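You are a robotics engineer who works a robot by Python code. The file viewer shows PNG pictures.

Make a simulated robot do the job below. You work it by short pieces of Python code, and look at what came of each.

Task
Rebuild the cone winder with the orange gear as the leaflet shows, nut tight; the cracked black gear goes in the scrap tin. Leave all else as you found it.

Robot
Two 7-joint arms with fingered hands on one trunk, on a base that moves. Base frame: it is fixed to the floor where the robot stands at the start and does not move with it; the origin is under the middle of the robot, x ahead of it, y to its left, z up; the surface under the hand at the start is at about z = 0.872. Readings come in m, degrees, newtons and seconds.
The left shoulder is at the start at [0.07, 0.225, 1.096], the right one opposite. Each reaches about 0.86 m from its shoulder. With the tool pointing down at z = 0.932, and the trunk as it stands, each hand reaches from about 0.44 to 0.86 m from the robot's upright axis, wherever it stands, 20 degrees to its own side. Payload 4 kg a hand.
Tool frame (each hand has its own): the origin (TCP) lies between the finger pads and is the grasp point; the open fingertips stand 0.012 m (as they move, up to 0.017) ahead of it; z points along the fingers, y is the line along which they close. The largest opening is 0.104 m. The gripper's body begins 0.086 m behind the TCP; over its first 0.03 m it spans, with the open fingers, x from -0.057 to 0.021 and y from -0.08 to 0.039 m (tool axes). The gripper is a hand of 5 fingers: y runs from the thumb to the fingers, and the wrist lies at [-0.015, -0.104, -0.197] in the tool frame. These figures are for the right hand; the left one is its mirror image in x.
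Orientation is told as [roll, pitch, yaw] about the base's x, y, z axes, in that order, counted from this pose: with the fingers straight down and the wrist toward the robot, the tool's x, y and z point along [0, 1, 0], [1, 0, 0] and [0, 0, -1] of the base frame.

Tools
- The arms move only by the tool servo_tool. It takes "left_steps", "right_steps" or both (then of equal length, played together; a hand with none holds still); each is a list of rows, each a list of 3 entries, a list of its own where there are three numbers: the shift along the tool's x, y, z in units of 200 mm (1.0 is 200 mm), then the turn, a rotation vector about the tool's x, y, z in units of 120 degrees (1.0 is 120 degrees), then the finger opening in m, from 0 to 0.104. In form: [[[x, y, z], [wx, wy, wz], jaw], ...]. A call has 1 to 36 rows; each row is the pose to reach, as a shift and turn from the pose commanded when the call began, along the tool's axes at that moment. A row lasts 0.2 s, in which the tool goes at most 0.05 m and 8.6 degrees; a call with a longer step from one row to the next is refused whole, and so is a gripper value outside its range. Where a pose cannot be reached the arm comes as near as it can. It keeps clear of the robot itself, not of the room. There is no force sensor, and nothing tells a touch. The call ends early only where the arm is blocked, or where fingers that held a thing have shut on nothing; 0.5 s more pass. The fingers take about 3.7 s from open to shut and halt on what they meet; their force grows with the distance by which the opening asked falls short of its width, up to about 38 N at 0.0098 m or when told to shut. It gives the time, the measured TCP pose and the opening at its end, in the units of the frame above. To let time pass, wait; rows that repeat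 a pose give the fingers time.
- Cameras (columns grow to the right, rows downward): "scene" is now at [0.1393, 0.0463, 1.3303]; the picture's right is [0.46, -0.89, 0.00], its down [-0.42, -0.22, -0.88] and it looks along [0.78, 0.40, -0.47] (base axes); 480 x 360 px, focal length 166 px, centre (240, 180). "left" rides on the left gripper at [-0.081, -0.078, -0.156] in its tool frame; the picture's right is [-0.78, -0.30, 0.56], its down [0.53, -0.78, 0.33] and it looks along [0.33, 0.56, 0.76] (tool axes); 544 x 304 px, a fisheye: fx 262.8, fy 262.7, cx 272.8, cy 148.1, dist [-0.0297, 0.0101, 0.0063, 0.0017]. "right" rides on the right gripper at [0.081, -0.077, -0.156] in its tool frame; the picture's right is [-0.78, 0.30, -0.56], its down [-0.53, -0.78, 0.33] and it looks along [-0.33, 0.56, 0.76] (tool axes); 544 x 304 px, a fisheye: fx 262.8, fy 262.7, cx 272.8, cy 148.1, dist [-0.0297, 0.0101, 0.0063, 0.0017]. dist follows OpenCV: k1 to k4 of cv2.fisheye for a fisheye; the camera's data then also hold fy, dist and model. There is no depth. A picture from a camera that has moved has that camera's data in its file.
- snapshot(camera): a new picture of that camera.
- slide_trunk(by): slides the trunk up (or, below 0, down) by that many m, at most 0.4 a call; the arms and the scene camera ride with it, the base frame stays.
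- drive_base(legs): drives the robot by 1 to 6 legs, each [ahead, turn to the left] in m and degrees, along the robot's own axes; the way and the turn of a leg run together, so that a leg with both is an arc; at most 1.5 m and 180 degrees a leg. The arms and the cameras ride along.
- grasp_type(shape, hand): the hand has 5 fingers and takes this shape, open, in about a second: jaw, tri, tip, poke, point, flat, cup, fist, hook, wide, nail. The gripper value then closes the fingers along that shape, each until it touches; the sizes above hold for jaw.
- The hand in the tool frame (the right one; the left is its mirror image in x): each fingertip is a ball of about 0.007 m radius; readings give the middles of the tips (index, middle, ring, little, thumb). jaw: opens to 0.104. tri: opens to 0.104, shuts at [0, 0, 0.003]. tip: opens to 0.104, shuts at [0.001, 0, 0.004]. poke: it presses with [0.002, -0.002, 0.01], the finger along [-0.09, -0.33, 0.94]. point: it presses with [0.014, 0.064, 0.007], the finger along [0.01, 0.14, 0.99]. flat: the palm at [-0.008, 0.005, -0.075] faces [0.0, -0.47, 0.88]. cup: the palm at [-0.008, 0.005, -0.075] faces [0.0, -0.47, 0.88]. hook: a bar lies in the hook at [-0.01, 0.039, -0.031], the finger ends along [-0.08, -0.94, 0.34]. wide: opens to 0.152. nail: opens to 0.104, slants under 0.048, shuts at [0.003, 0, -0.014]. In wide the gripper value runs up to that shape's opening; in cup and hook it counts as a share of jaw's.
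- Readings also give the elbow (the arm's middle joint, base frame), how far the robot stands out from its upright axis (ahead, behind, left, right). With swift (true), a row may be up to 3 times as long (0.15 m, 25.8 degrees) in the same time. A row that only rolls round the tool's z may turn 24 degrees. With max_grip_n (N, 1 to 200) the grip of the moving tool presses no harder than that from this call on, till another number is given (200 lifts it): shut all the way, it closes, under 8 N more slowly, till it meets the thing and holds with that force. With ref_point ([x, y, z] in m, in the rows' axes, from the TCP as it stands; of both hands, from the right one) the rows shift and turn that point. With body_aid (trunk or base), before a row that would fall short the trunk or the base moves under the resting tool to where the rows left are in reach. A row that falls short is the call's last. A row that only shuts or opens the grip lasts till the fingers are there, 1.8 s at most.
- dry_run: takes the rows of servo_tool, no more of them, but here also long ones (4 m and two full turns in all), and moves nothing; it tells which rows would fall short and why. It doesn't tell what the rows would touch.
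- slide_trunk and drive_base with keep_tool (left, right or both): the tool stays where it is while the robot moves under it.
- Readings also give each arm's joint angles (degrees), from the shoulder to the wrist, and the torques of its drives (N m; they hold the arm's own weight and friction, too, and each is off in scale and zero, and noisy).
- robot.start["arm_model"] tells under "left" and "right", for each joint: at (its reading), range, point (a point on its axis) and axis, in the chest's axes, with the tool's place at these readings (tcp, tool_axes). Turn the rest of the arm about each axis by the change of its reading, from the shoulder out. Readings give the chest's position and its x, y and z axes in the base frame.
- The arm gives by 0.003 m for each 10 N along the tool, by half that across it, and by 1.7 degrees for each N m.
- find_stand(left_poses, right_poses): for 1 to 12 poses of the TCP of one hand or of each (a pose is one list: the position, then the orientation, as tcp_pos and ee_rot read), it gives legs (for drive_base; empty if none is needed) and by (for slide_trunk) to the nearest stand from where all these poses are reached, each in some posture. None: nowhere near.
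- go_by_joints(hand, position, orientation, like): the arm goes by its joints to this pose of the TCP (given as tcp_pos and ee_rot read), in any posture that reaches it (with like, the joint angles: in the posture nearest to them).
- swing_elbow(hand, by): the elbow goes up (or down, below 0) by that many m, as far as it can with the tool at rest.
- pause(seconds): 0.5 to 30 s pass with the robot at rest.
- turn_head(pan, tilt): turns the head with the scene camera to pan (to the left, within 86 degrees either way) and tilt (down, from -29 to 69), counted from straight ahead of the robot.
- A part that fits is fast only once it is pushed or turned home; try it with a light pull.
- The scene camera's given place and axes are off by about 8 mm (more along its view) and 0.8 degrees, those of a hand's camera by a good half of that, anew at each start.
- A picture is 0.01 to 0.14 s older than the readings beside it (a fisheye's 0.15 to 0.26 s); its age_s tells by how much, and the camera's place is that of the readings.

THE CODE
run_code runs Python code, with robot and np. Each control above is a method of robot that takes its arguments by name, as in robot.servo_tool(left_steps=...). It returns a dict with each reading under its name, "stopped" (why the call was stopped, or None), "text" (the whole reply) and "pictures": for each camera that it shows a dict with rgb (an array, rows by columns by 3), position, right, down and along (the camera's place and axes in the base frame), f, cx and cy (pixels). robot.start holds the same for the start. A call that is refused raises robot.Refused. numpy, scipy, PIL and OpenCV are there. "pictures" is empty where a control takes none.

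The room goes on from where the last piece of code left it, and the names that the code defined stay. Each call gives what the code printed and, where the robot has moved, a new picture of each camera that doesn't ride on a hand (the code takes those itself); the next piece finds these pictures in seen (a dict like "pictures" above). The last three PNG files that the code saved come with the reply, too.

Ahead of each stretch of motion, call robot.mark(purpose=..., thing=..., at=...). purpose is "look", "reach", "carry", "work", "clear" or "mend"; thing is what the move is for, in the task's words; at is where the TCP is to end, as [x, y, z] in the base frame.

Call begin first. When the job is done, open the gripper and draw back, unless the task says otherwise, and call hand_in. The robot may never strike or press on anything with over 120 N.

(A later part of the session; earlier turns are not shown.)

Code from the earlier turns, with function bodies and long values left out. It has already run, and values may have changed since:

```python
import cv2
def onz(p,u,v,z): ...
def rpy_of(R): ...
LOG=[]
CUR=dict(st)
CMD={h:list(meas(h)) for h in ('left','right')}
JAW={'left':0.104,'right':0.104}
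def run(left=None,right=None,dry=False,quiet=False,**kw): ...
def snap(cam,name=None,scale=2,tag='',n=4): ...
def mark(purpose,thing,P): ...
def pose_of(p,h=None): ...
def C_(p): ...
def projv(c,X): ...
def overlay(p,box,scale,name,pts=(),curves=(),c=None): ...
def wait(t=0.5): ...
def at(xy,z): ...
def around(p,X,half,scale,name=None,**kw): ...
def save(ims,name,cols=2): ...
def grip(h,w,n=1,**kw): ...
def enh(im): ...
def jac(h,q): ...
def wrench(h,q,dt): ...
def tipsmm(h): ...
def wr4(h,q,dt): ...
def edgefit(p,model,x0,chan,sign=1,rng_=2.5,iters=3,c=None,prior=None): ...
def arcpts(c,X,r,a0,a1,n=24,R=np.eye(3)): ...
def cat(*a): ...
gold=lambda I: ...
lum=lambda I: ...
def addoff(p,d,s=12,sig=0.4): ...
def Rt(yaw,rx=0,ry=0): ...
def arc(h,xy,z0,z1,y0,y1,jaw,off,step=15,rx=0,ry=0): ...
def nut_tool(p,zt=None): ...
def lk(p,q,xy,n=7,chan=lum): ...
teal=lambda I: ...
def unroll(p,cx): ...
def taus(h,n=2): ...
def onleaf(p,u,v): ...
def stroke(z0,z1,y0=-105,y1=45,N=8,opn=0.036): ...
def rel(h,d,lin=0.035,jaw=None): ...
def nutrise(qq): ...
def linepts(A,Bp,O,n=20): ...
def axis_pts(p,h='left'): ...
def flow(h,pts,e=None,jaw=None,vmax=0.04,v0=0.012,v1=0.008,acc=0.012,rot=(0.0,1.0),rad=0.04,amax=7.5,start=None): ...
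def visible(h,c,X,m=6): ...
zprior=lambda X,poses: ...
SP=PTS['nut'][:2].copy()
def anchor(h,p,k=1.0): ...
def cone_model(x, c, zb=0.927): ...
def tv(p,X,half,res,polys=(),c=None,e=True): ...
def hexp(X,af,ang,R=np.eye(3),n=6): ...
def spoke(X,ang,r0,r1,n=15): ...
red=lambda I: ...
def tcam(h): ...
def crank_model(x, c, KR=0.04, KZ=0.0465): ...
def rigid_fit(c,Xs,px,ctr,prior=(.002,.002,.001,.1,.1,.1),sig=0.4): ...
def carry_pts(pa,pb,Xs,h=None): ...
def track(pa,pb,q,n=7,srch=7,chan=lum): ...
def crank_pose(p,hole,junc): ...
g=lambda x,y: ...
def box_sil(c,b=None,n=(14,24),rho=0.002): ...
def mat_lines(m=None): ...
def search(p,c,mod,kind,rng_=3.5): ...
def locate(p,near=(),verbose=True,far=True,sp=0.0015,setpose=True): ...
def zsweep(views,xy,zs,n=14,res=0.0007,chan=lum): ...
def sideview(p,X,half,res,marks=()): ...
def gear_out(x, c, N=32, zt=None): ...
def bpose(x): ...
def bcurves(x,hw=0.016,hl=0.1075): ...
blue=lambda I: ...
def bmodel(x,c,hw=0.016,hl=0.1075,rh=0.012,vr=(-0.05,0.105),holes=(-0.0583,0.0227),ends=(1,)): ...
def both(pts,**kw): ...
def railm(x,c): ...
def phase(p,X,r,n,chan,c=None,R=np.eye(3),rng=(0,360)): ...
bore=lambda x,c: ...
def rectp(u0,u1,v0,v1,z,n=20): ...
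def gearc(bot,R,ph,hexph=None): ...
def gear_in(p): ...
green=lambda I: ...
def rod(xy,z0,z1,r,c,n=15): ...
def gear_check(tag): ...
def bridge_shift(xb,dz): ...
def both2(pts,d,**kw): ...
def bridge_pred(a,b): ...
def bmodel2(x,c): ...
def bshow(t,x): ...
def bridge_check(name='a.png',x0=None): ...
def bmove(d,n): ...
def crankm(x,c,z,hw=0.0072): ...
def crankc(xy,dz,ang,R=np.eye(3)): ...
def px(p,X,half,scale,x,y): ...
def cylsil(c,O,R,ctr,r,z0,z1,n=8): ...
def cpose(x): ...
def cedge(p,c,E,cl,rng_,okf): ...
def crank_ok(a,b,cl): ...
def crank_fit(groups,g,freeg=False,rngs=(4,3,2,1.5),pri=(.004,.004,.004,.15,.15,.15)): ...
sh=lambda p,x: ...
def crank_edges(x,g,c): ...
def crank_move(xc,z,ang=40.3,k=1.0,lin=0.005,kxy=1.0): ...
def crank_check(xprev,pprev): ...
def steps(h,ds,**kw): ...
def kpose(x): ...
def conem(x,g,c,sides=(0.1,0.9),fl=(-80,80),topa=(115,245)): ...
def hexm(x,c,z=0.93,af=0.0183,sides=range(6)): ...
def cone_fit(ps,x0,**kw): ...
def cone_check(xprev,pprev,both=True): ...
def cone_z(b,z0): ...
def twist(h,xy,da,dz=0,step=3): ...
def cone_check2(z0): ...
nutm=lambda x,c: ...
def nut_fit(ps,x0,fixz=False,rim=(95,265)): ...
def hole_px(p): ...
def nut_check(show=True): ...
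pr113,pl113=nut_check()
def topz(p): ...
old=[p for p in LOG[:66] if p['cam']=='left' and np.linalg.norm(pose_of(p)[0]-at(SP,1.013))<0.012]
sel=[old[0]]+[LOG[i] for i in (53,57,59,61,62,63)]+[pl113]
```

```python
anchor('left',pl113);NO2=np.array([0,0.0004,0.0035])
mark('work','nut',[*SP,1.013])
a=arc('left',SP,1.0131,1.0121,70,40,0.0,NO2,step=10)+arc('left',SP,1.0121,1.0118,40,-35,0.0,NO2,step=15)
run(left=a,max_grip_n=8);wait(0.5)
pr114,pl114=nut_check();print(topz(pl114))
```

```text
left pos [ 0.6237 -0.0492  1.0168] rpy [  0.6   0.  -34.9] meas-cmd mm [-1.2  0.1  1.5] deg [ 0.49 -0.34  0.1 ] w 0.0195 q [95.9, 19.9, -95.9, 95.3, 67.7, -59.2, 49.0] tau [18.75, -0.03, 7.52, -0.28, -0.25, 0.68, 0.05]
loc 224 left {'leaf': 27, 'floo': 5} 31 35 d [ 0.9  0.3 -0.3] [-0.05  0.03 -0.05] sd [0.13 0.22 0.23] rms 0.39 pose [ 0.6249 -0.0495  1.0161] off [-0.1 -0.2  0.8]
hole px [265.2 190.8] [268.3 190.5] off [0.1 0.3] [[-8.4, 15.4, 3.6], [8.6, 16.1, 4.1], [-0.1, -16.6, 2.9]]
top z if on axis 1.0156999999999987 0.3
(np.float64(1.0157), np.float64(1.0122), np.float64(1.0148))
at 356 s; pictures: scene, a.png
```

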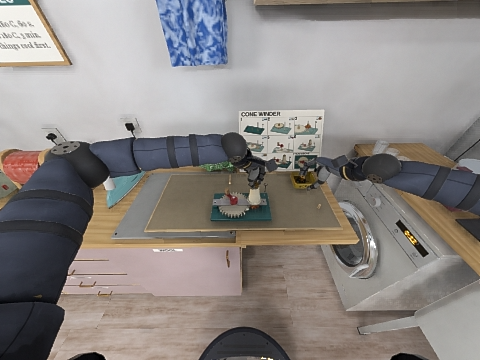

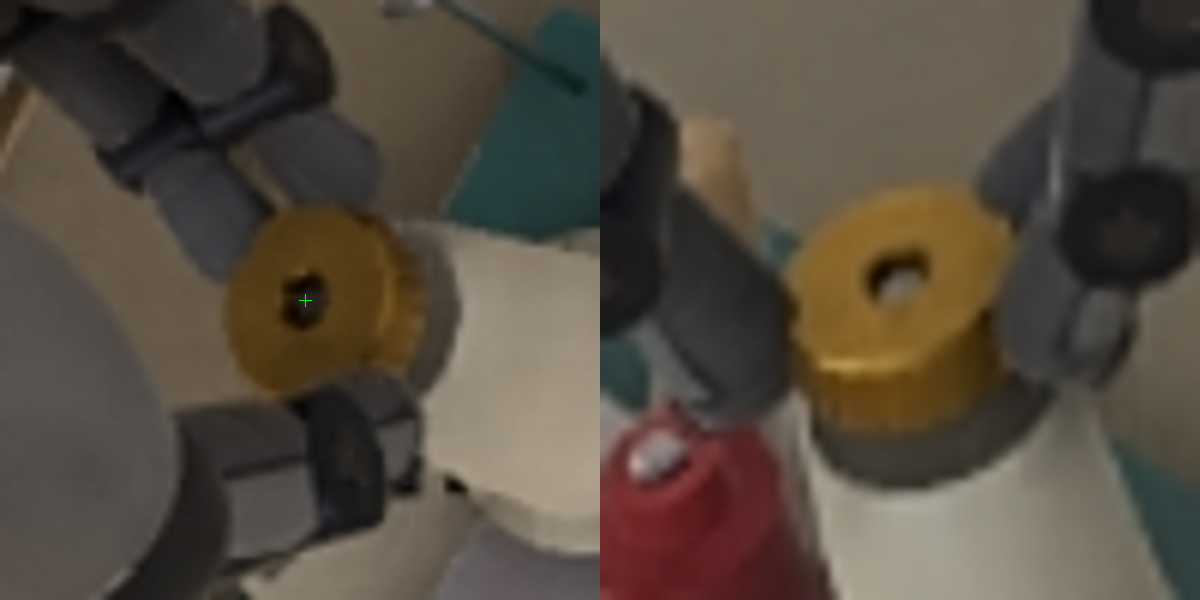

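```python
run(left=arc('left',SP,1.0118,1.0112,-35,-130,0.0,NO2,step=15),max_grip_n=8);wait(0.5)
pr115,pl115=nut_check();print(topz(pl115))
```

```text
left pos [ 0.6252 -0.0506  1.0162] rpy [   0.2   -0.2 -130.1] meas-cmd mm [-0.3 -1.3  1.5] deg [-0.28 -0.02 -0.1 ] w 0.0191 q [86.9, 2.6, -80.4, 45.6, 118.2, -91.9, -85.1] tau [20.17, -1.02, 4.36, 0.98, 0.72, -0.31, 0.07]
loc 226 left {'leaf': 2, 'floo': 11} 36 22 d [-0.6  0.1 -0.2] [ 0.05 -0.03 -0.04] sd [0.15 0.23 0.3 ] rms 0.41 pose [ 0.6243 -0.0496  1.0154] off [-1.3 -0.3  0.7]
hole px [265.1 191.4] [267.8 191.3] off [-0.5 -0.4] [[-8.3, 16.1, 3.9], [9.4, 15.7, 2.5], [-1.1, -17.4, 2.8]]
top z if on axis 1.0152999999999988 0.7
(np.float64(1.0153), np.float64(1.0121), np.float64(1.0144))
at 358 s; pictures: scene, a.png
```

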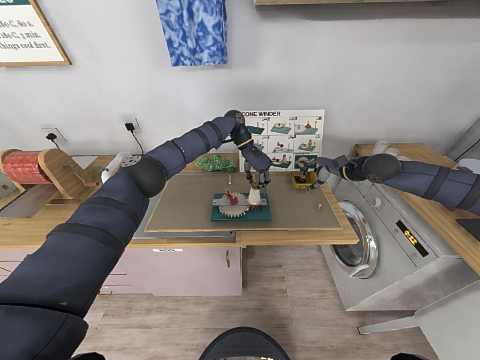

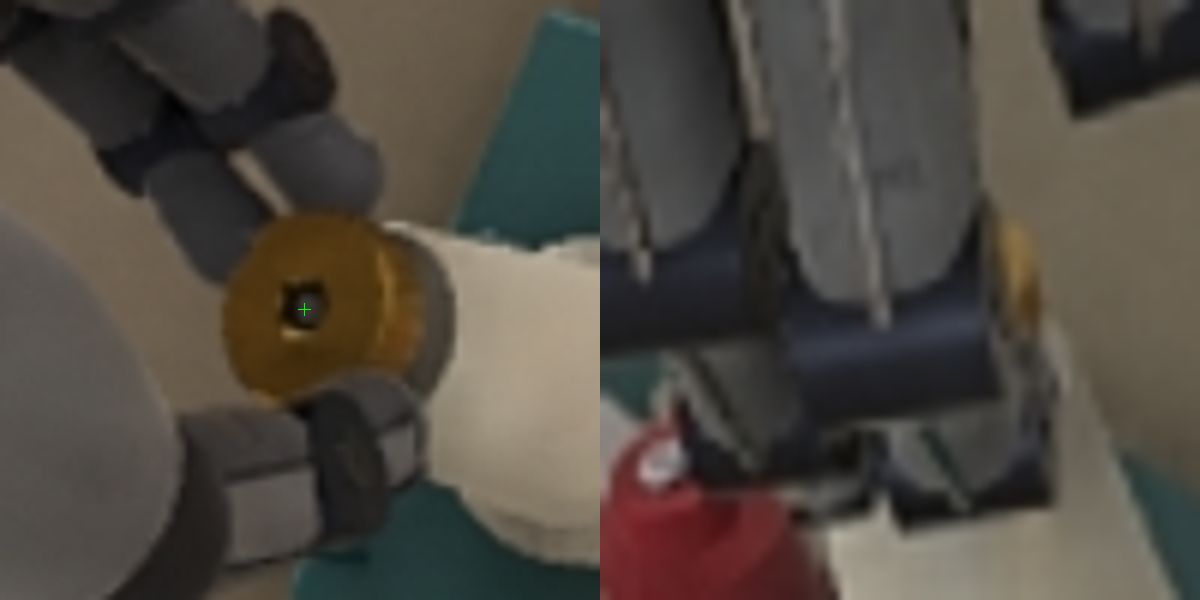

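```python
STR=[]
def screw(z0,z1,y0=70,y1=-130,N=8,opn=0.032):
    y=rpy_of(CMD['left'][1])[2];zc=(CMD['left'][0]+CMD['left'][1]@NO2)[2]
    pp=[(CMD['left'][0],CMD['left'][1],opn)]+arc('left',SP,zc,z0,y,y0,opn,NO2,step=20);pp+=[pp[-1],(pp[-1][0],pp[-1][1],0.0)]
    run(left=pp,max_grip_n=N,quiet=True);a=snap('left',scale=0);print('grip',CUR['left_width'],tipsmm('left'),CUR['left_joint torques'],topz(a),a['pose'][0])
    run(left=arc('left',SP,z0,z1,y0,y1,0.0,NO2,step=15),quiet=True,max_grip_n=N)
    b=snap('left',scale=0);print(' end',CUR['left_width'],tipsmm('left'),CUR['left_joint torques'],topz(b),b['pose'][0],CUR['clock']);STR.append((a,b));return a,b
screw(1.0108,1.0102);screw(1.0103,1.0097)
save([around(p,at(SP,1.012),40,5) for s in STR[-2:] for p in s],'a.png',4)
```

```text
grip 0.0188 [[-8.6, 16.7, 4.0], [8.8, 16.0, 3.5], [0.4, -18.1, 3.0]] [19.05, 1.43, 4.58, -1.62, -0.71, -0.46, 0.0] (np.float64(1.0162), np.float64(1.0116), np.float64(1.0148)) [ 0.6248 -0.0493  1.0136]
 end 0.0195 [[-8.8, 17.6, 3.7], [9.5, 15.3, 3.8], [0.4, -18.1, 3.0]] [22.2, 0.08, 5.21, 1.51, 0.99, -0.44, 0.12] (np.float64(1.0174), np.float64(1.0131), np.float64(1.0151)) [ 0.6235 -0.0517  1.0128] 367.0
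grip 0.0179 [[-8.8, 17.6, 3.7], [9.0, 16.2, 4.3], [1.0, -18.2, 2.9]] [19.88, 1.4, 5.15, -0.73, -0.42, -0.67, 0.0] (np.float64(1.0146), np.float64(1.0106), np.float64(1.0141)) [ 0.6249 -0.0496  1.012 ]
 end 0.0177 [[-8.2, 16.3, 4.4], [9.0, 16.2, 4.3], [1.0, -18.2, 2.9]] [23.15, -0.53, 5.53, 1.73, 0.89, -0.23, 0.11] (np.float64(1.0137), np.float64(1.0104), np.float64(1.013)) [ 0.6243 -0.0493  1.012 ] 375.5
at 376 s; pictures: scene, a.png
```

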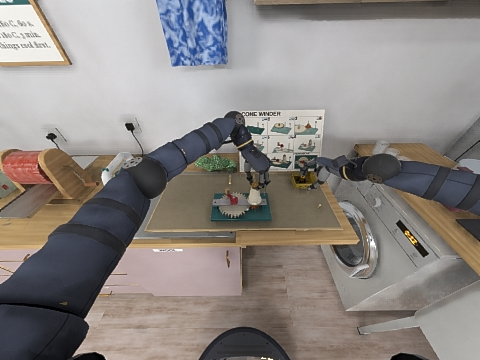

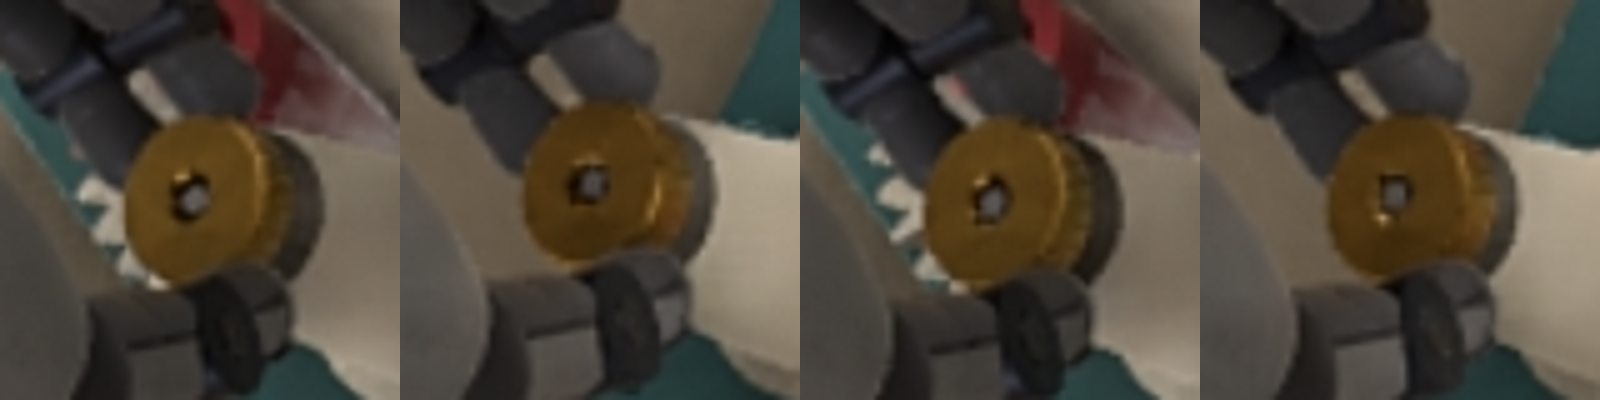

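```python
for i in range(3): screw(1.0108,1.0105)
save([around(p,at(SP,1.012),36,5) for s in STR[-3:] for p in s],'a.png',2)
pr116=snap('right',scale=0);locate(pr116);around(pr116,at(SP,0.97),(70,60),5,'b.png');
```

```text
grip 0.0188 [[-8.2, 16.3, 4.4], [9.0, 16.2, 4.3], [0.4, -18.5, 3.0]] [20.2, 0.91, 5.23, -1.34, -0.56, -0.78, -0.01] (np.float64(1.0152), np.float64(1.0105), np.float64(1.0137)) [ 0.625  -0.0497  1.0131]
 end 0.0177 [[-8.2, 16.3, 4.4], [9.2, 16.1, 5.0], [1.2, -17.3, 3.4]] [21.89, -0.45, 5.54, 1.11, 0.79, -0.07, -0.02] (np.float64(1.0115), np.float64(1.0099), np.float64(1.0127)) [ 0.6245 -0.049   1.0129] 383.8
grip 0.0208 [[-7.7, 15.2, 3.5], [10.1, 15.2, 3.8], [-0.2, -20.0, 2.6]] [19.87, 0.89, 5.59, -0.86, -0.52, -0.5, 0.0] (np.float64(1.012), np.float64(1.0096), np.float64(1.013)) [ 0.6255 -0.0481  1.0125]
 end 0.0191 [[-9.1, 15.7, 4.1], [8.0, 14.2, 4.0], [1.4, -18.8, 2.7]] [23.46, 1.53, 5.17, 0.07, 0.26, -0.55, -0.01] (np.float64(1.0148), np.float64(1.011), np.float64(1.0137)) [ 0.623  -0.0515  1.0127] 392.1
grip 0.02 [[-9.0, 16.0, 3.9], [9.2, 15.3, 2.7], [0.2, -19.4, 2.9]] [19.78, 0.67, 5.02, -1.2, -0.53, -0.65, -0.01] (np.float64(1.0111), np.float64(1.009), np.float64(1.0121)) [ 0.6253 -0.0483  1.0129]
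 end 0.0209 [[-7.8, 15.6, 3.3], [8.2, 14.5, 4.8], [1.4, -19.7, 1.4]] [22.11, 0.8, 5.07, 0.84, 0.58, -0.38, 0.02] (np.float64(1.0181), np.float64(1.0136), np.float64(1.016)) [ 0.6247 -0.0519  1.0142] 400.2
loc 237 right {'leaf': 32} 49 28 d [ 0.1  0.8 -0.4] [0.03 0.11 0.05] sd [0.2  0.22 0.26] rms 0.41 pose [ 0.6331 -0.2351  1.0218] off [ 3.1 -0.1  1.8]
at 400 s; pictures: scene, a.png, b.png
```

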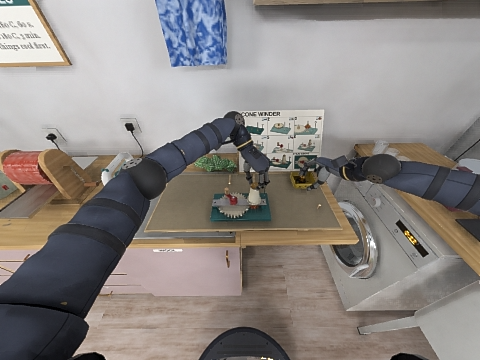

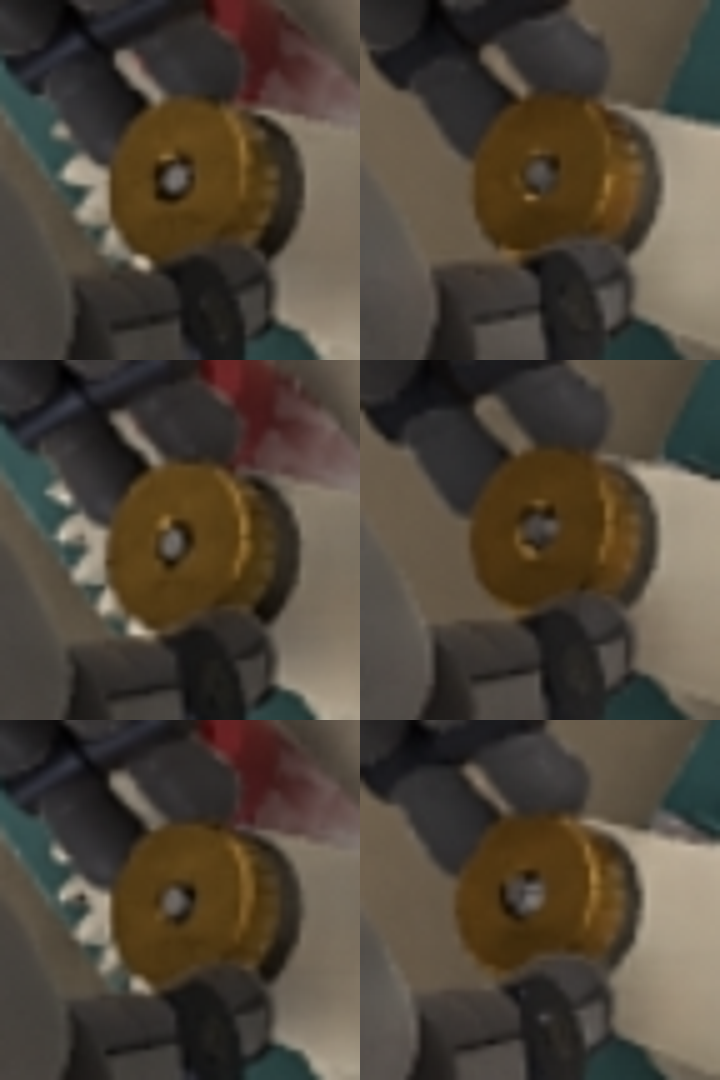

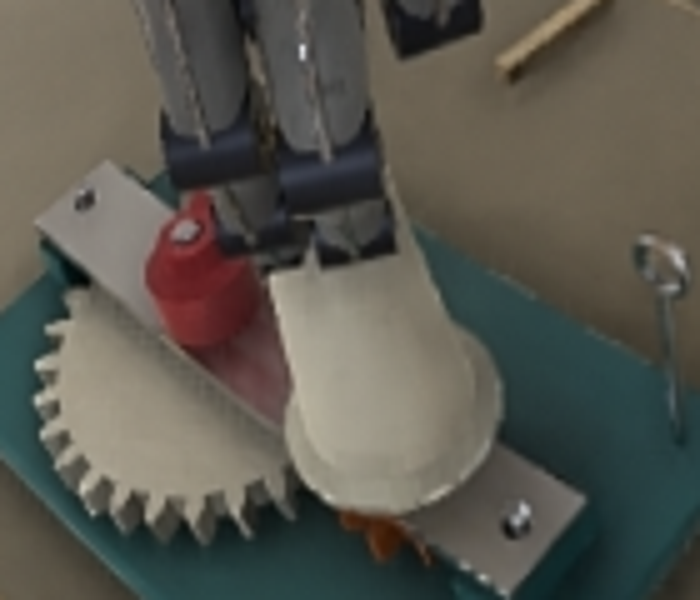

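```python
def regrip(z0,y0,N,opn=0.032):
    y=rpy_of(CMD['left'][1])[2];zc=(CMD['left'][0]+CMD['left'][1]@NO2)[2]
    pp=[(CMD['left'][0],CMD['left'][1],opn)]+arc('left',SP,zc,z0,y,y0,opn,NO2,step=20);pp+=[pp[-1],(pp[-1][0],pp[-1][1],0.0)]
    run(left=pp,max_grip_n=N,quiet=True)
TL_=[]
def probe(t=True):
    tq=[CUR['left_joint torques']]
    if t: wait(0.5);tq.append(CUR['left_joint torques'])
    b=snap('left',scale=0,n=6);a=snap('right',scale=0,n=6);a['pose']=pr116['pose'];tz=topz(b)
    print('yaw',np.round(rpy_of(b['pose'][1]),1),'cmd',round(rpy_of(CMD['left'][1])[2],1),b['pose'][0],'top',tz[2],'tau',np.round(np.mean(tq,0),2),tipsmm('left'));TL_.append((b,a));return b,a
def turn(da,dz=0,step=15,N=8):
    y=rpy_of(CMD['left'][1])[2];zc=(CMD['left'][0]+CMD['left'][1]@NO2)[2]
    run(left=arc('left',SP,zc,zc+dz,y,y+da,0.0,NO2,step=step),quiet=True,max_grip_n=N)
def showt(n): save([overlay(b,(232,150,304,222),5,None) for b,a in TL_[-n:]]+[around(a,at(SP,1.01),18,10) for b,a in TL_[-n:]],'a.png',n)
regrip(1.0112,70,8);probe(False)
for da in (-90,-50): turn(da);probe()
showt(3)
```

```text
yaw [ 0.  -0.4 70.2] cmd 70.0 [ 0.6246 -0.0489  1.0131] top 1.0113 tau [20.24  1.77  4.91 -1.09 -0.58 -0.74  0.01] [[-7.9, 16.1, 4.5], [8.4, 14.9, 4.0], [0.5, -19.3, 3.2]]
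yaw [  0.4   0.  -20.1] cmd -20.0 [ 0.6252 -0.0486  1.0132] top 1.0109 tau [19.54 -0.33  9.   -0.74 -0.49  0.54  0.05] [[-9.2, 17.5, 4.2], [9.0, 16.3, 3.6], [-1.2, -17.8, 2.4]]
yaw [ -0.    0.3 -69.9] cmd -70.0 [ 0.6254 -0.0493  1.0131] top 1.0112 tau [20.7  -0.78  8.68  0.44  0.43  0.92  0.08] [[-9.2, 15.3, 3.2], [9.0, 16.3, 3.6], [0.7, -18.5, 3.1]]
at 409 s; pictures: scene, a.png
```

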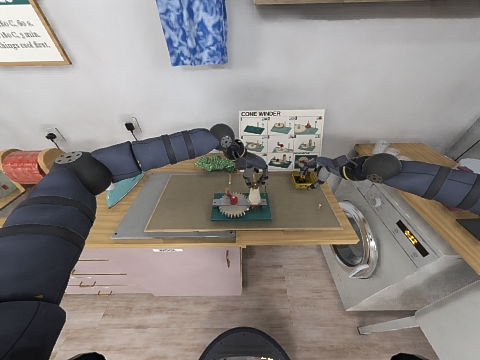

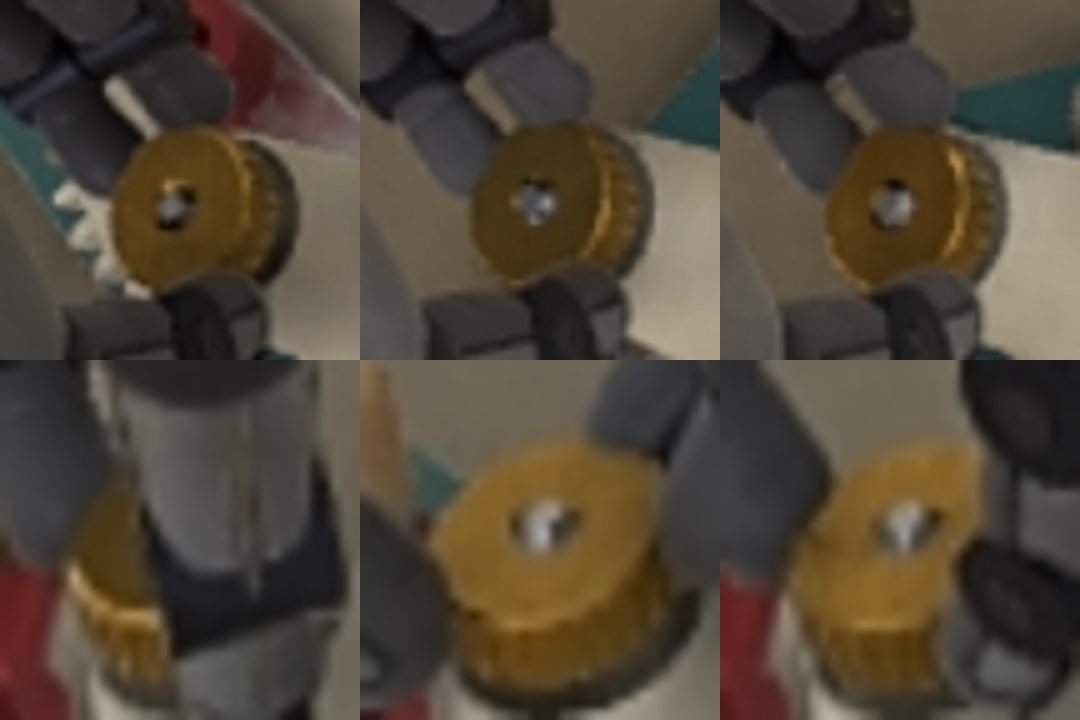

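```python
def nut_ctr(p,z=1.011):
    x,e=edgefit(p,lambda x,c:cat(arcpts(c,at(x,z),.0131,110,250,24),arcpts(c,at(x,z-.0085),.0131,-50,50,14)),SP,gold,sign=1,rng_=2.5,prior=[.001,.001]);return x
def unwrap(p,half=50,ctr=None):
    c=C_(p);xy=nut_ctr(p) if ctr is None else ctr;d=c['position'][:2]-xy;az=np.degrees(np.arctan2(d[1],d[0]));t=np.radians(az+np.arange(-half,half,.25));zs=np.linspace(1.012,1.001,50)
    Q=np.array([[xy[0]+.013*np.cos(t),xy[1]+.013*np.sin(t),z+0*t] for z in zs]).transpose(0,2,1);q=projv(c,Q.reshape(-1,3)).astype(np.float32).reshape(len(zs),len(t),2)
    return cv2.remap(p['rgb'].astype(np.float32),q[...,0],q[...,1],cv2.INTER_LANCZOS4),t
def knurl(p,ns=range(20,70)):
    from scipy.ndimage import gaussian_filter1d as gf
    U,t=unwrap(p);g=U[16:36,:,0].mean(0);m=((U[16:36,:,0]-U[16:36,:,2])/(U[16:36,:,0]+U[16:36,:,2])).min(0)>0.42;m=gf(m*1.0,12)*m;m=np.clip(m*2-1,0,1)*np.hanning(len(t));g=(g-gf(g,16))*m
    return {n:np.sum(g*np.exp(1j*n*t))/m.sum() for n in ns}
oldR=[p for p in LOG[:40] if p['cam']=='right' and p['id']>10];print([(p['id'],np.round(pose_of(p)[0],3).tolist(),round(rpy_of(p['cmd']['left'][1])[2])) for p in oldR])
sel=[LOG[14],LOG[17],LOG[26],LOG[33]]+[b for b,a in TL_[-3:]]+[a for b,a in TL_[-2:]]
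for p in sel:
    k=knurl(p);o=sorted(k,key=lambda n:-abs(k[n]))[:3];print(p['id'],[(n,round(abs(k[n]),1)) for n in o])
save([enh(np.clip(unwrap(p)[0],0,255).astype(np.uint8)).repeat(2,0).repeat(2,1) for p in sel],'b.png',1)
for p in oldR:
    if not p.get('pose'): locate(p,verbose=False)
o2=[p for p in oldR if -50<rpy_of(p['cmd']['left'][1])[2]<-15][:2]
save([around(p,at(SP,1.009),24,8) for p in (LOG[33],TL_[-2][0],LOG[17],TL_[-1][0])]+[around(p,at(SP,1.009),16,12) for p in (o2[0],TL_[-2][1],o2[-1],TL_[-1][1])],'a.png',4)
```

```text
[(13, [0.569, -0.28, 1.089], -105), (15, [0.569, -0.28, 1.089], -105), (18, [0.569, -0.28, 1.088], -75), (20, [0.567, -0.279, 1.09], 45), (23, [0.57, -0.279, 1.089], -105), (25, [0.57, -0.278, 1.089], -45), (27, [0.57, -0.28, 1.088], -45), (29, [0.57, -0.28, 1.088], -45), (31, [0.57, -0.278, 1.089], -22), (34, [0.569, -0.279, 1.088], -22), (37, [0.57, -0.278, 1.088], -38)]
code166:10: RuntimeWarning: invalid value encountered in scalar divide
  return {n:np.sum(g*np.exp(1j*n*t))/m.sum() for n in ns}
14 [(20, np.float64(nan)), (21, np.float64(nan)), (22, np.float64(nan))]
17 [(20, np.float64(nan)), (21, np.float64(nan)), (22, np.float64(nan))]
26 [(20, np.float64(nan)), (21, np.float64(nan)), (22, np.float64(nan))]
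33 [(20, np.float64(1.5)), (21, np.float64(1.5)), (22, np.float64(1.5))]
238 [(20, np.float64(3.3)), (21, np.float64(3.3)), (22, np.float64(3.3))]
240 [(20, np.float64(nan)), (21, np.float64(nan)), (22, np.float64(nan))]
242 [(20, np.float64(nan)), (21, np.float64(nan)), (22, np.float64(nan))]
241 [(25, np.float64(0.4)), (24, np.float64(0.4)), (26, np.float64(0.4))]
243 [(29, np.float64(1.3)), (28, np.float64(1.2)), (30, np.float64(1.2))]
at 409 s; pictures: b.png, a.png
```

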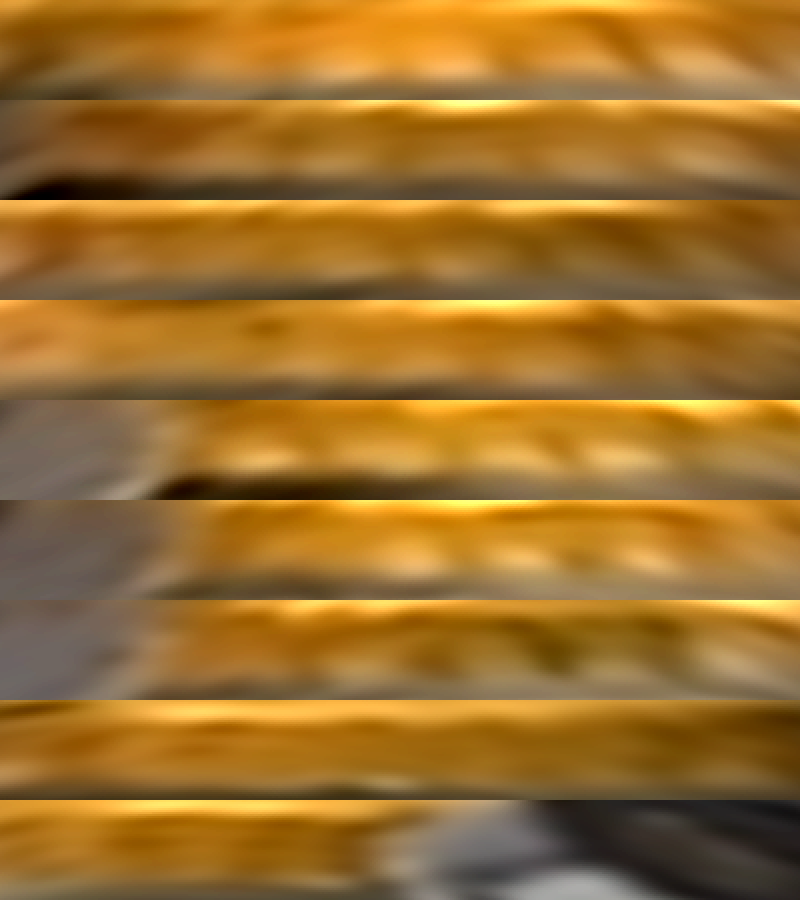

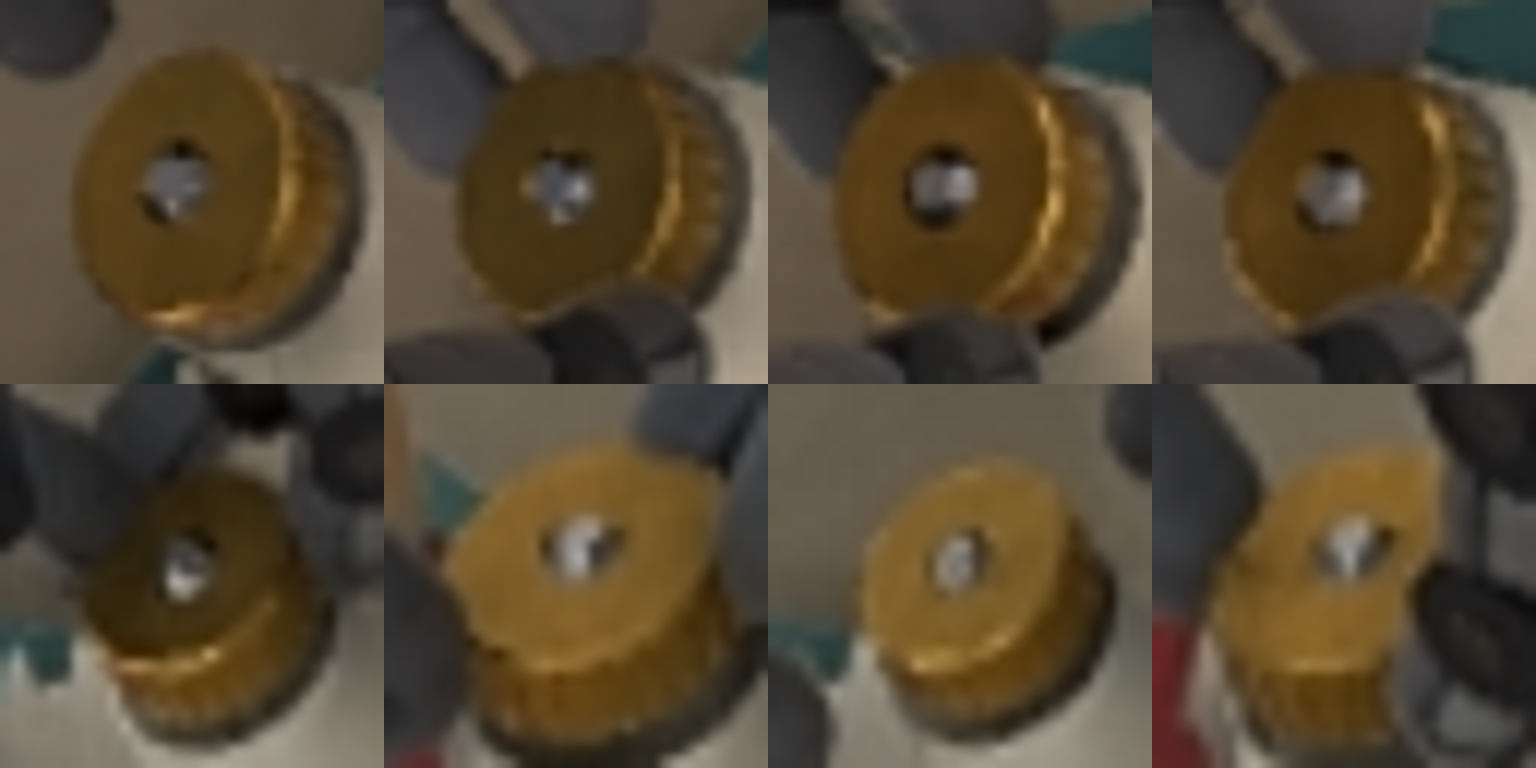

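```python
def knurl(p,n=24,rng=(-22,42)):
    from scipy.ndimage import gaussian_filter1d as gf
    U,t=unwrap(p);g=U[22:38].mean((0,2));a=np.arange(-50,50,.25);m=(a>rng[0])&(a<rng[1]);w=np.zeros(len(t));w[m]=np.hanning(m.sum())**.5;g=(g-gf(g,30))*w
    s=np.sum(g*np.exp(1j*n*t))/w.sum();return round(float(np.degrees(np.angle(s))/n%(360/n)),1),round(float(abs(s)),2)
for p in [LOG[i] for i in (14,16,17,19,22,26,28,30,33,35,36,38,39)]+[b for s in STR[-2:] for b in s]+[b for b,a in TL_]:
    print(p['id'],round(rpy_of(p['pose'][1])[2]),knurl(p),max(range(18,40),key=lambda n:knurl(p,n)[1]))
turn(-37.5,step=12.5);b,a=probe();print(knurl(b))
showt(3)
```

```text
14 -105 (7.0, 3.34) 24
16 -105 (6.6, 2.9) 24
17 -75 (7.9, 2.41) 24
19 45 (4.5, 2.09) 24
22 -105 (7.2, 2.99) 24
26 -45 (8.8, 2.53) 23
28 -45 (10.1, 1.63) 23
30 -22 (10.7, 1.82) 23
33 -22 (9.9, 1.8) 24
35 -105 (10.5, 2.05) 23
36 -37 (12.7, 3.2) 23
38 -38 (9.8, 2.51) 24
39 45 (2.1, 1.32) 24
233 70 (12.8, 1.98) 24
234 -130 (2.0, 2.26) 23
235 70 (1.6, 1.61) 24
236 -130 (11.5, 2.3) 24
238 70 (9.1, 2.56) 24
240 -20 (11.2, 3.29) 24
242 -70 (2.4, 3.92) 24
yaw [  -0.     0.1 -107.8] cmd -107.5 [ 0.6252 -0.0497  1.0131] top 1.0109 tau [21.83 -0.56  7.02  1.4   1.14 -0.23  0.1 ] [[-9.2, 15.3, 3.2], [9.0, 16.3, 3.6], [0.5, -17.7, 4.0]]
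(12.6, 1.53)
at 411 s; pictures: scene, a.png
```

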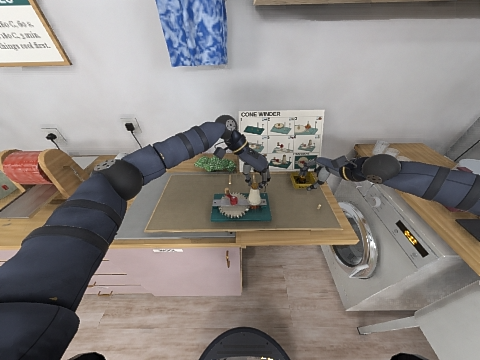

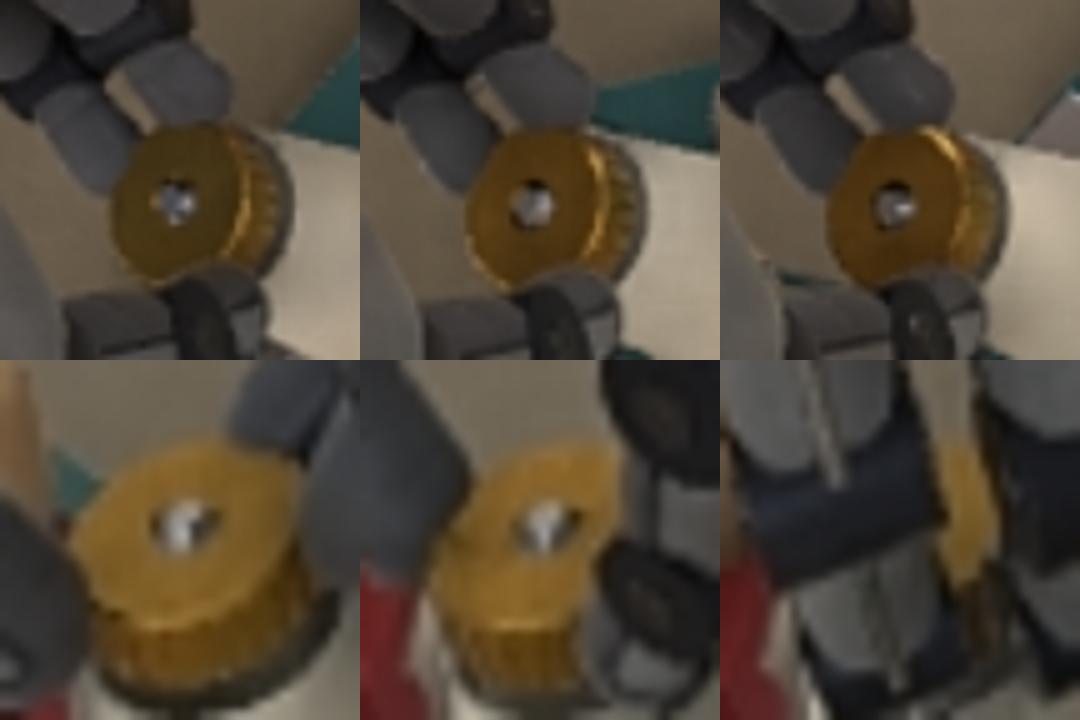

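```python
regrip(1.0108,60,12);b,a=probe(False);print(knurl(b))
for da in (-67.5,-37.5): turn(da,N=12);b,a=probe();print(knurl(b))
showt(3)
```

```text
yaw [ 0.2 -0.4 59.8] cmd 60.0 [ 0.6255 -0.0487  1.0126] top 1.0113 tau [19.45  1.05  6.   -0.38 -0.35 -0.44  0.03] [[-9.7, 13.9, 4.2], [8.3, 15.5, 4.0], [-0.3, -19.1, 3.3]]
(10.8, 3.02)
yaw [ 0.2 -0.2 -7.1] cmd -7.5 [ 0.6268 -0.0489  1.0127] top 1.0108 tau [18.64 -0.18  7.72 -0.64 -0.53  0.43 -0.06] [[-8.8, 14.3, 4.7], [9.1, 13.6, 3.4], [-1.5, -19.6, 2.4]]
(4.7, 3.32)
yaw [  0.1   0.1 -44.6] cmd -45.0 [ 0.6281 -0.047   1.0127] top 1.0108 tau [19.14 -1.95  9.21  2.01  0.52  1.45 -0.06] [[-9.3, 16.2, 5.2], [9.3, 11.9, 2.9], [2.1, -17.2, 3.2]]
(15.0, 0.61)
at 419 s; pictures: scene, a.png
```

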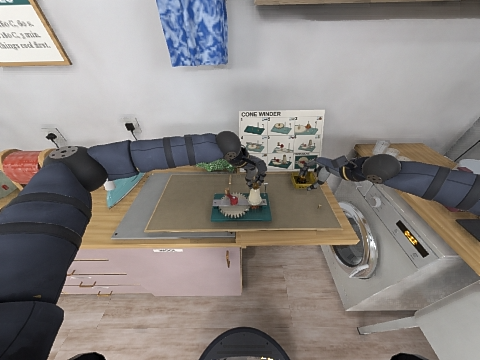

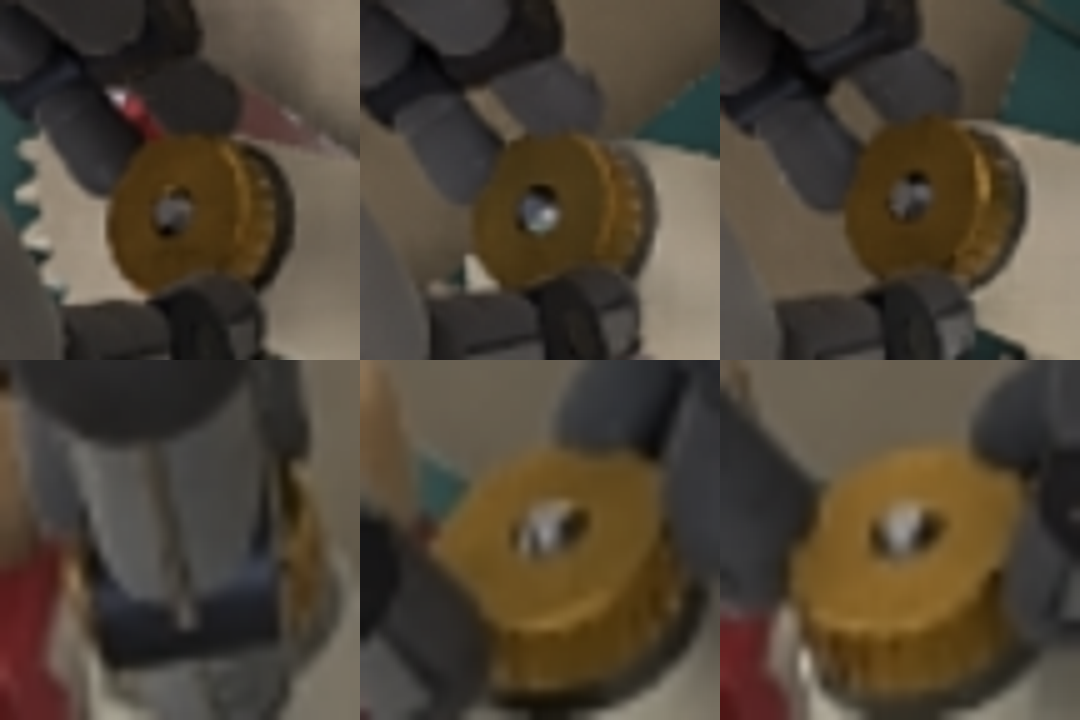

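```python
ps=[b for b,a in TL_[-3:]]+[a for b,a in TL_[-2:]]
for p in ps: print(p['id'],nut_ctr(p),knurl(p),knurl(p,rng=(-40,10)),knurl(p,rng=(0,48)))
save([enh(np.clip(unwrap(p)[0],0,255).astype(np.uint8)).repeat(2,0).repeat(2,1) for p in ps],'b.png',1)
q=np.array(CUR['left_joint angles'])
print(wr4('left',q,np.array([19.14,-1.95,9.21,2.01,0.52,1.45,-0.06])-np.array([20.1,-0.55,8.85,-0.15,-0.05,0.85,0.065])))
save([around(p,at(SP,1.009),22,12) for p in ps[1:]],'a.png',2)
```

```text
246 [ 0.6252 -0.0496] (10.8, 3.02) (10.2, 2.36) (11.0, 3.65)
248 [ 0.6254 -0.0496] (4.7, 3.32) (4.4, 2.36) (4.8, 4.07)
250 [ 0.6254 -0.0491] (15.0, 0.61) (1.8, 2.36) (0.0, 1.05)
249 [ 0.6254 -0.0502] (4.6, 0.95) (6.1, 0.81) (5.1, 1.95)
251 [ 0.6257 -0.0497] (3.0, 0.97) (1.5, 1.34) (5.2, 0.79)
[-2.68 -2.51 -0.17 -0.32]
at 419 s; pictures: b.png, a.png
```

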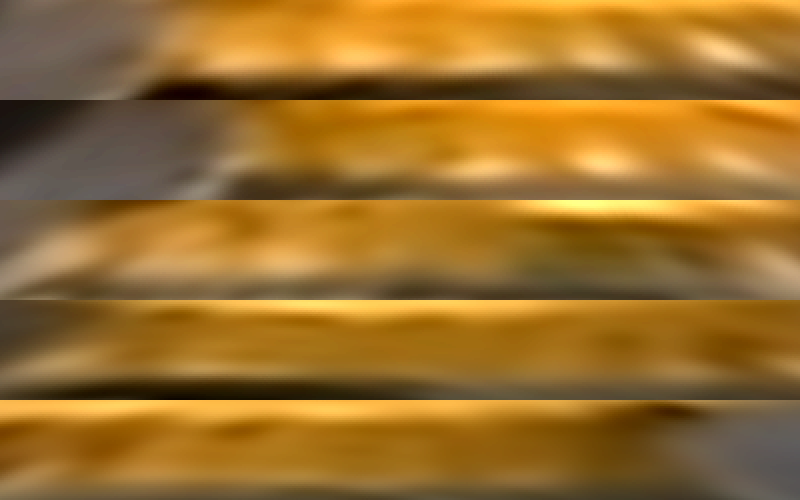

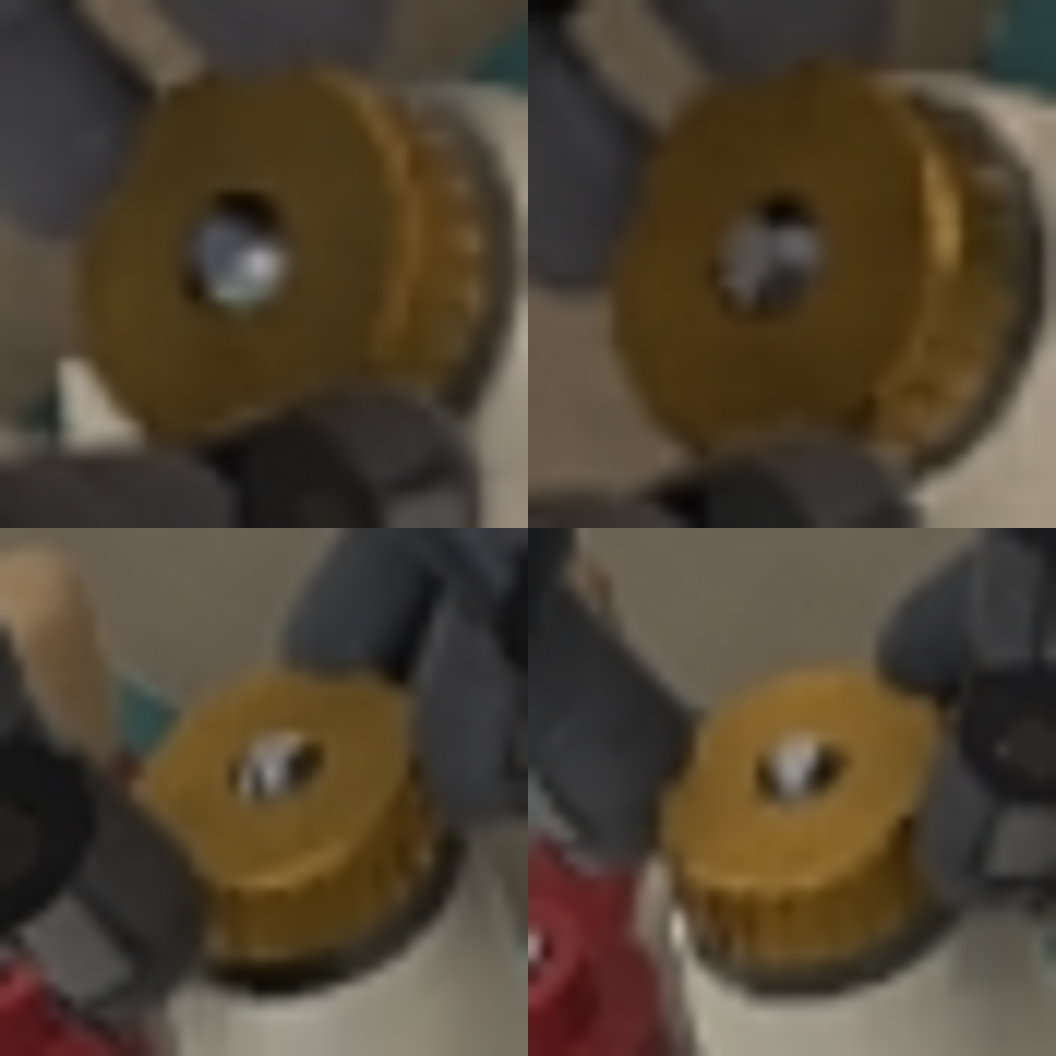

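```python
regrip(1.0108,15,18);b,a=probe(False);print(knurl(b),knurl(b,rng=(0,48)),knurl(a,rng=(0,48)))
for da in (-12,-12): turn(da,step=6,N=18);b,a=probe();print(knurl(b),knurl(b,rng=(0,48)),knurl(a,rng=(0,48)))
showt(3)
```

```text
yaw [ 0.6  0.  15. ] cmd 15.0 [ 0.6256 -0.0499  1.0126] top 1.0105 tau [19.9   1.45  7.21 -1.23 -0.87 -0.13 -0.01] [[-9.3, 14.7, 3.8], [8.1, 15.2, 3.1], [0.6, -17.4, 2.6]]
(2.0, 2.04) (2.0, 2.24) (14.7, 1.36)
yaw [0.4 0.  3.3] cmd 3.0 [ 0.6261 -0.0489  1.0126] top 1.0103 tau [18.9  -0.01  7.5  -0.44 -0.77  0.27  0.  ] [[-8.2, 15.8, 5.6], [8.9, 14.2, 3.2], [-2.4, -18.3, 2.2]]
(2.6, 3.94) (2.9, 4.73) (11.7, 1.92)
yaw [ 0.4 -0.  -8.5] cmd -9.0 [ 0.6261 -0.0486  1.0123] top 1.0105 tau [19.16 -0.5   7.77 -0.31 -0.67  0.7  -0.14] [[-8.1, 16.0, 5.1], [9.4, 12.8, 3.4], [-3.6, -17.8, 2.1]]
(3.3, 1.99) (4.2, 2.8) (13.8, 1.54)
at 425 s; pictures: scene, a.png
```

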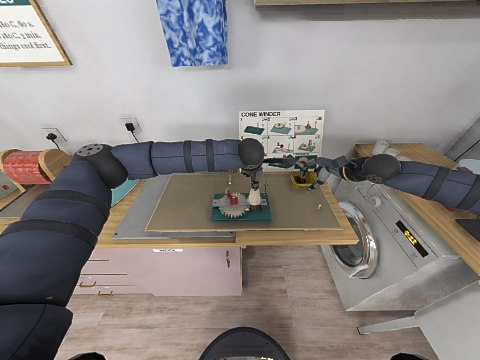

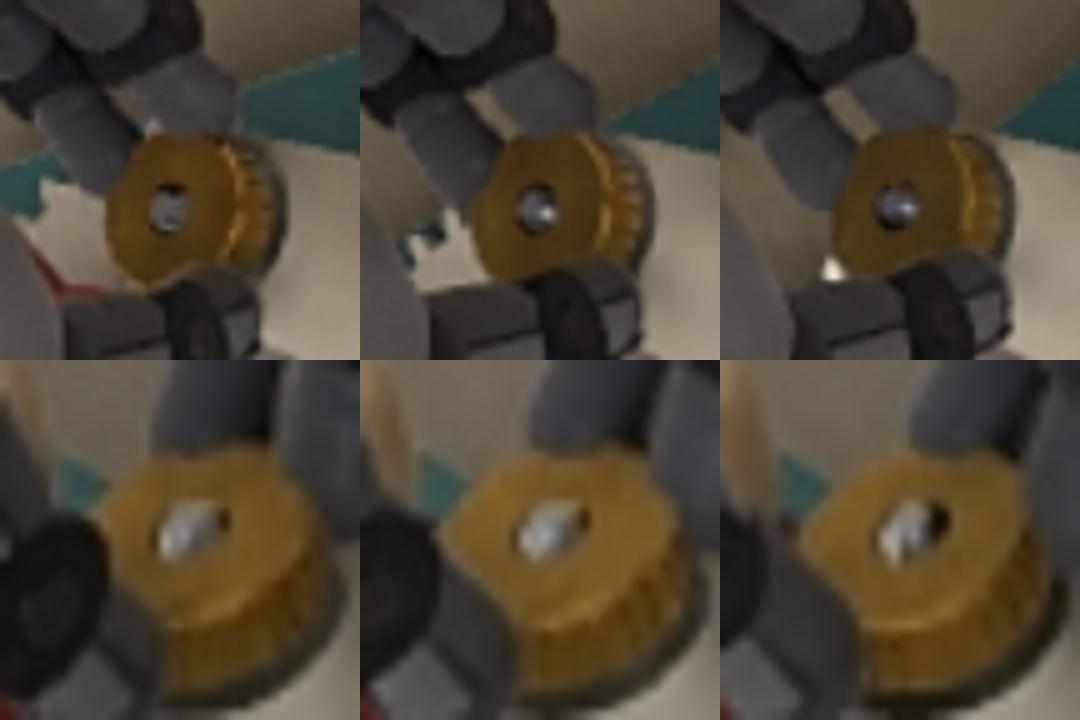

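```python
LF=([0.58,0.20,1.05],(-25,-8,-12));RF=([0.585,-0.25,1.05],(23,-12,5))
mark('clear','nut',LF[0])
P,R=CMD['left'];a=[(P,R,0.042)]
a+=flow('left',[P+[0,0,0.06],LF[0]],LF[1],0.08,vmax=0.03,v0=0.008,rot=(0.2,1),rad=0.035,acc=0.007,start=a[0])
b=[(*CMD['right'],JAW['right'])]*3+flow('right',[RF[0]],RF[1],0.08,vmax=0.012,v0=0.005,v1=0.004,acc=0.004)
run(left=a,right=b);wait(0.6)
pr120=snap('right',scale=2,n=8);locate(pr120);pl120=snap('left',scale=2,n=8);locate(pl120)
Xw=np.array([0.6253,-0.005,0.945])
save([around(pr120,Xw,(95,80),5),around(pl120,Xw,(95,80),5)],'a.png',2)
```

```text
left pos [0.5805 0.2024 1.0536] rpy [-24.5  -7.8 -11.9] meas-cmd mm [0.5 2.4 3.6] deg [0.53 0.09 0.17] w 0.082 q [85.2, 73.4, -83.4, 119.7, 79.2, -42.9, 46.0] tau [12.14, 0.44, 7.63, -0.05, -0.18, 0.95, 0.04]
right pos [ 0.5849 -0.2503  1.0505] rpy [ 23.  -11.8   5. ] meas-cmd mm [-0.1 -0.3  0.5] deg [-0.02  0.2  -0.  ] w 0.0809 q [102.0, 78.0, -103.8, 121.0, -108.7, 36.1, -126.7] tau [10.82, -3.28, 8.99, 0.06, -0.29, -0.73, 0.01]
loc 258 right {'leaf': 35} 46 37 d [0.6 0.5 0.2] [0.06 0.04 0.01] sd [0.22 0.29 0.35] rms 0.42 pose [ 0.5869 -0.2498  1.0503] off [1.9 0.2 0.3]
loc 259 left {'leaf': 22, 'floo': 7} 35 53 d [ 0.5 -0.7  0.2] [ 0.04 -0.06 -0.07] sd [0.22 0.27 0.31] rms 0.42 pose [0.5802 0.2012 1.0527] off [0.2 1.2 2.7]
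at 430 s; pictures: scene, right.png, left.png, a.png
```

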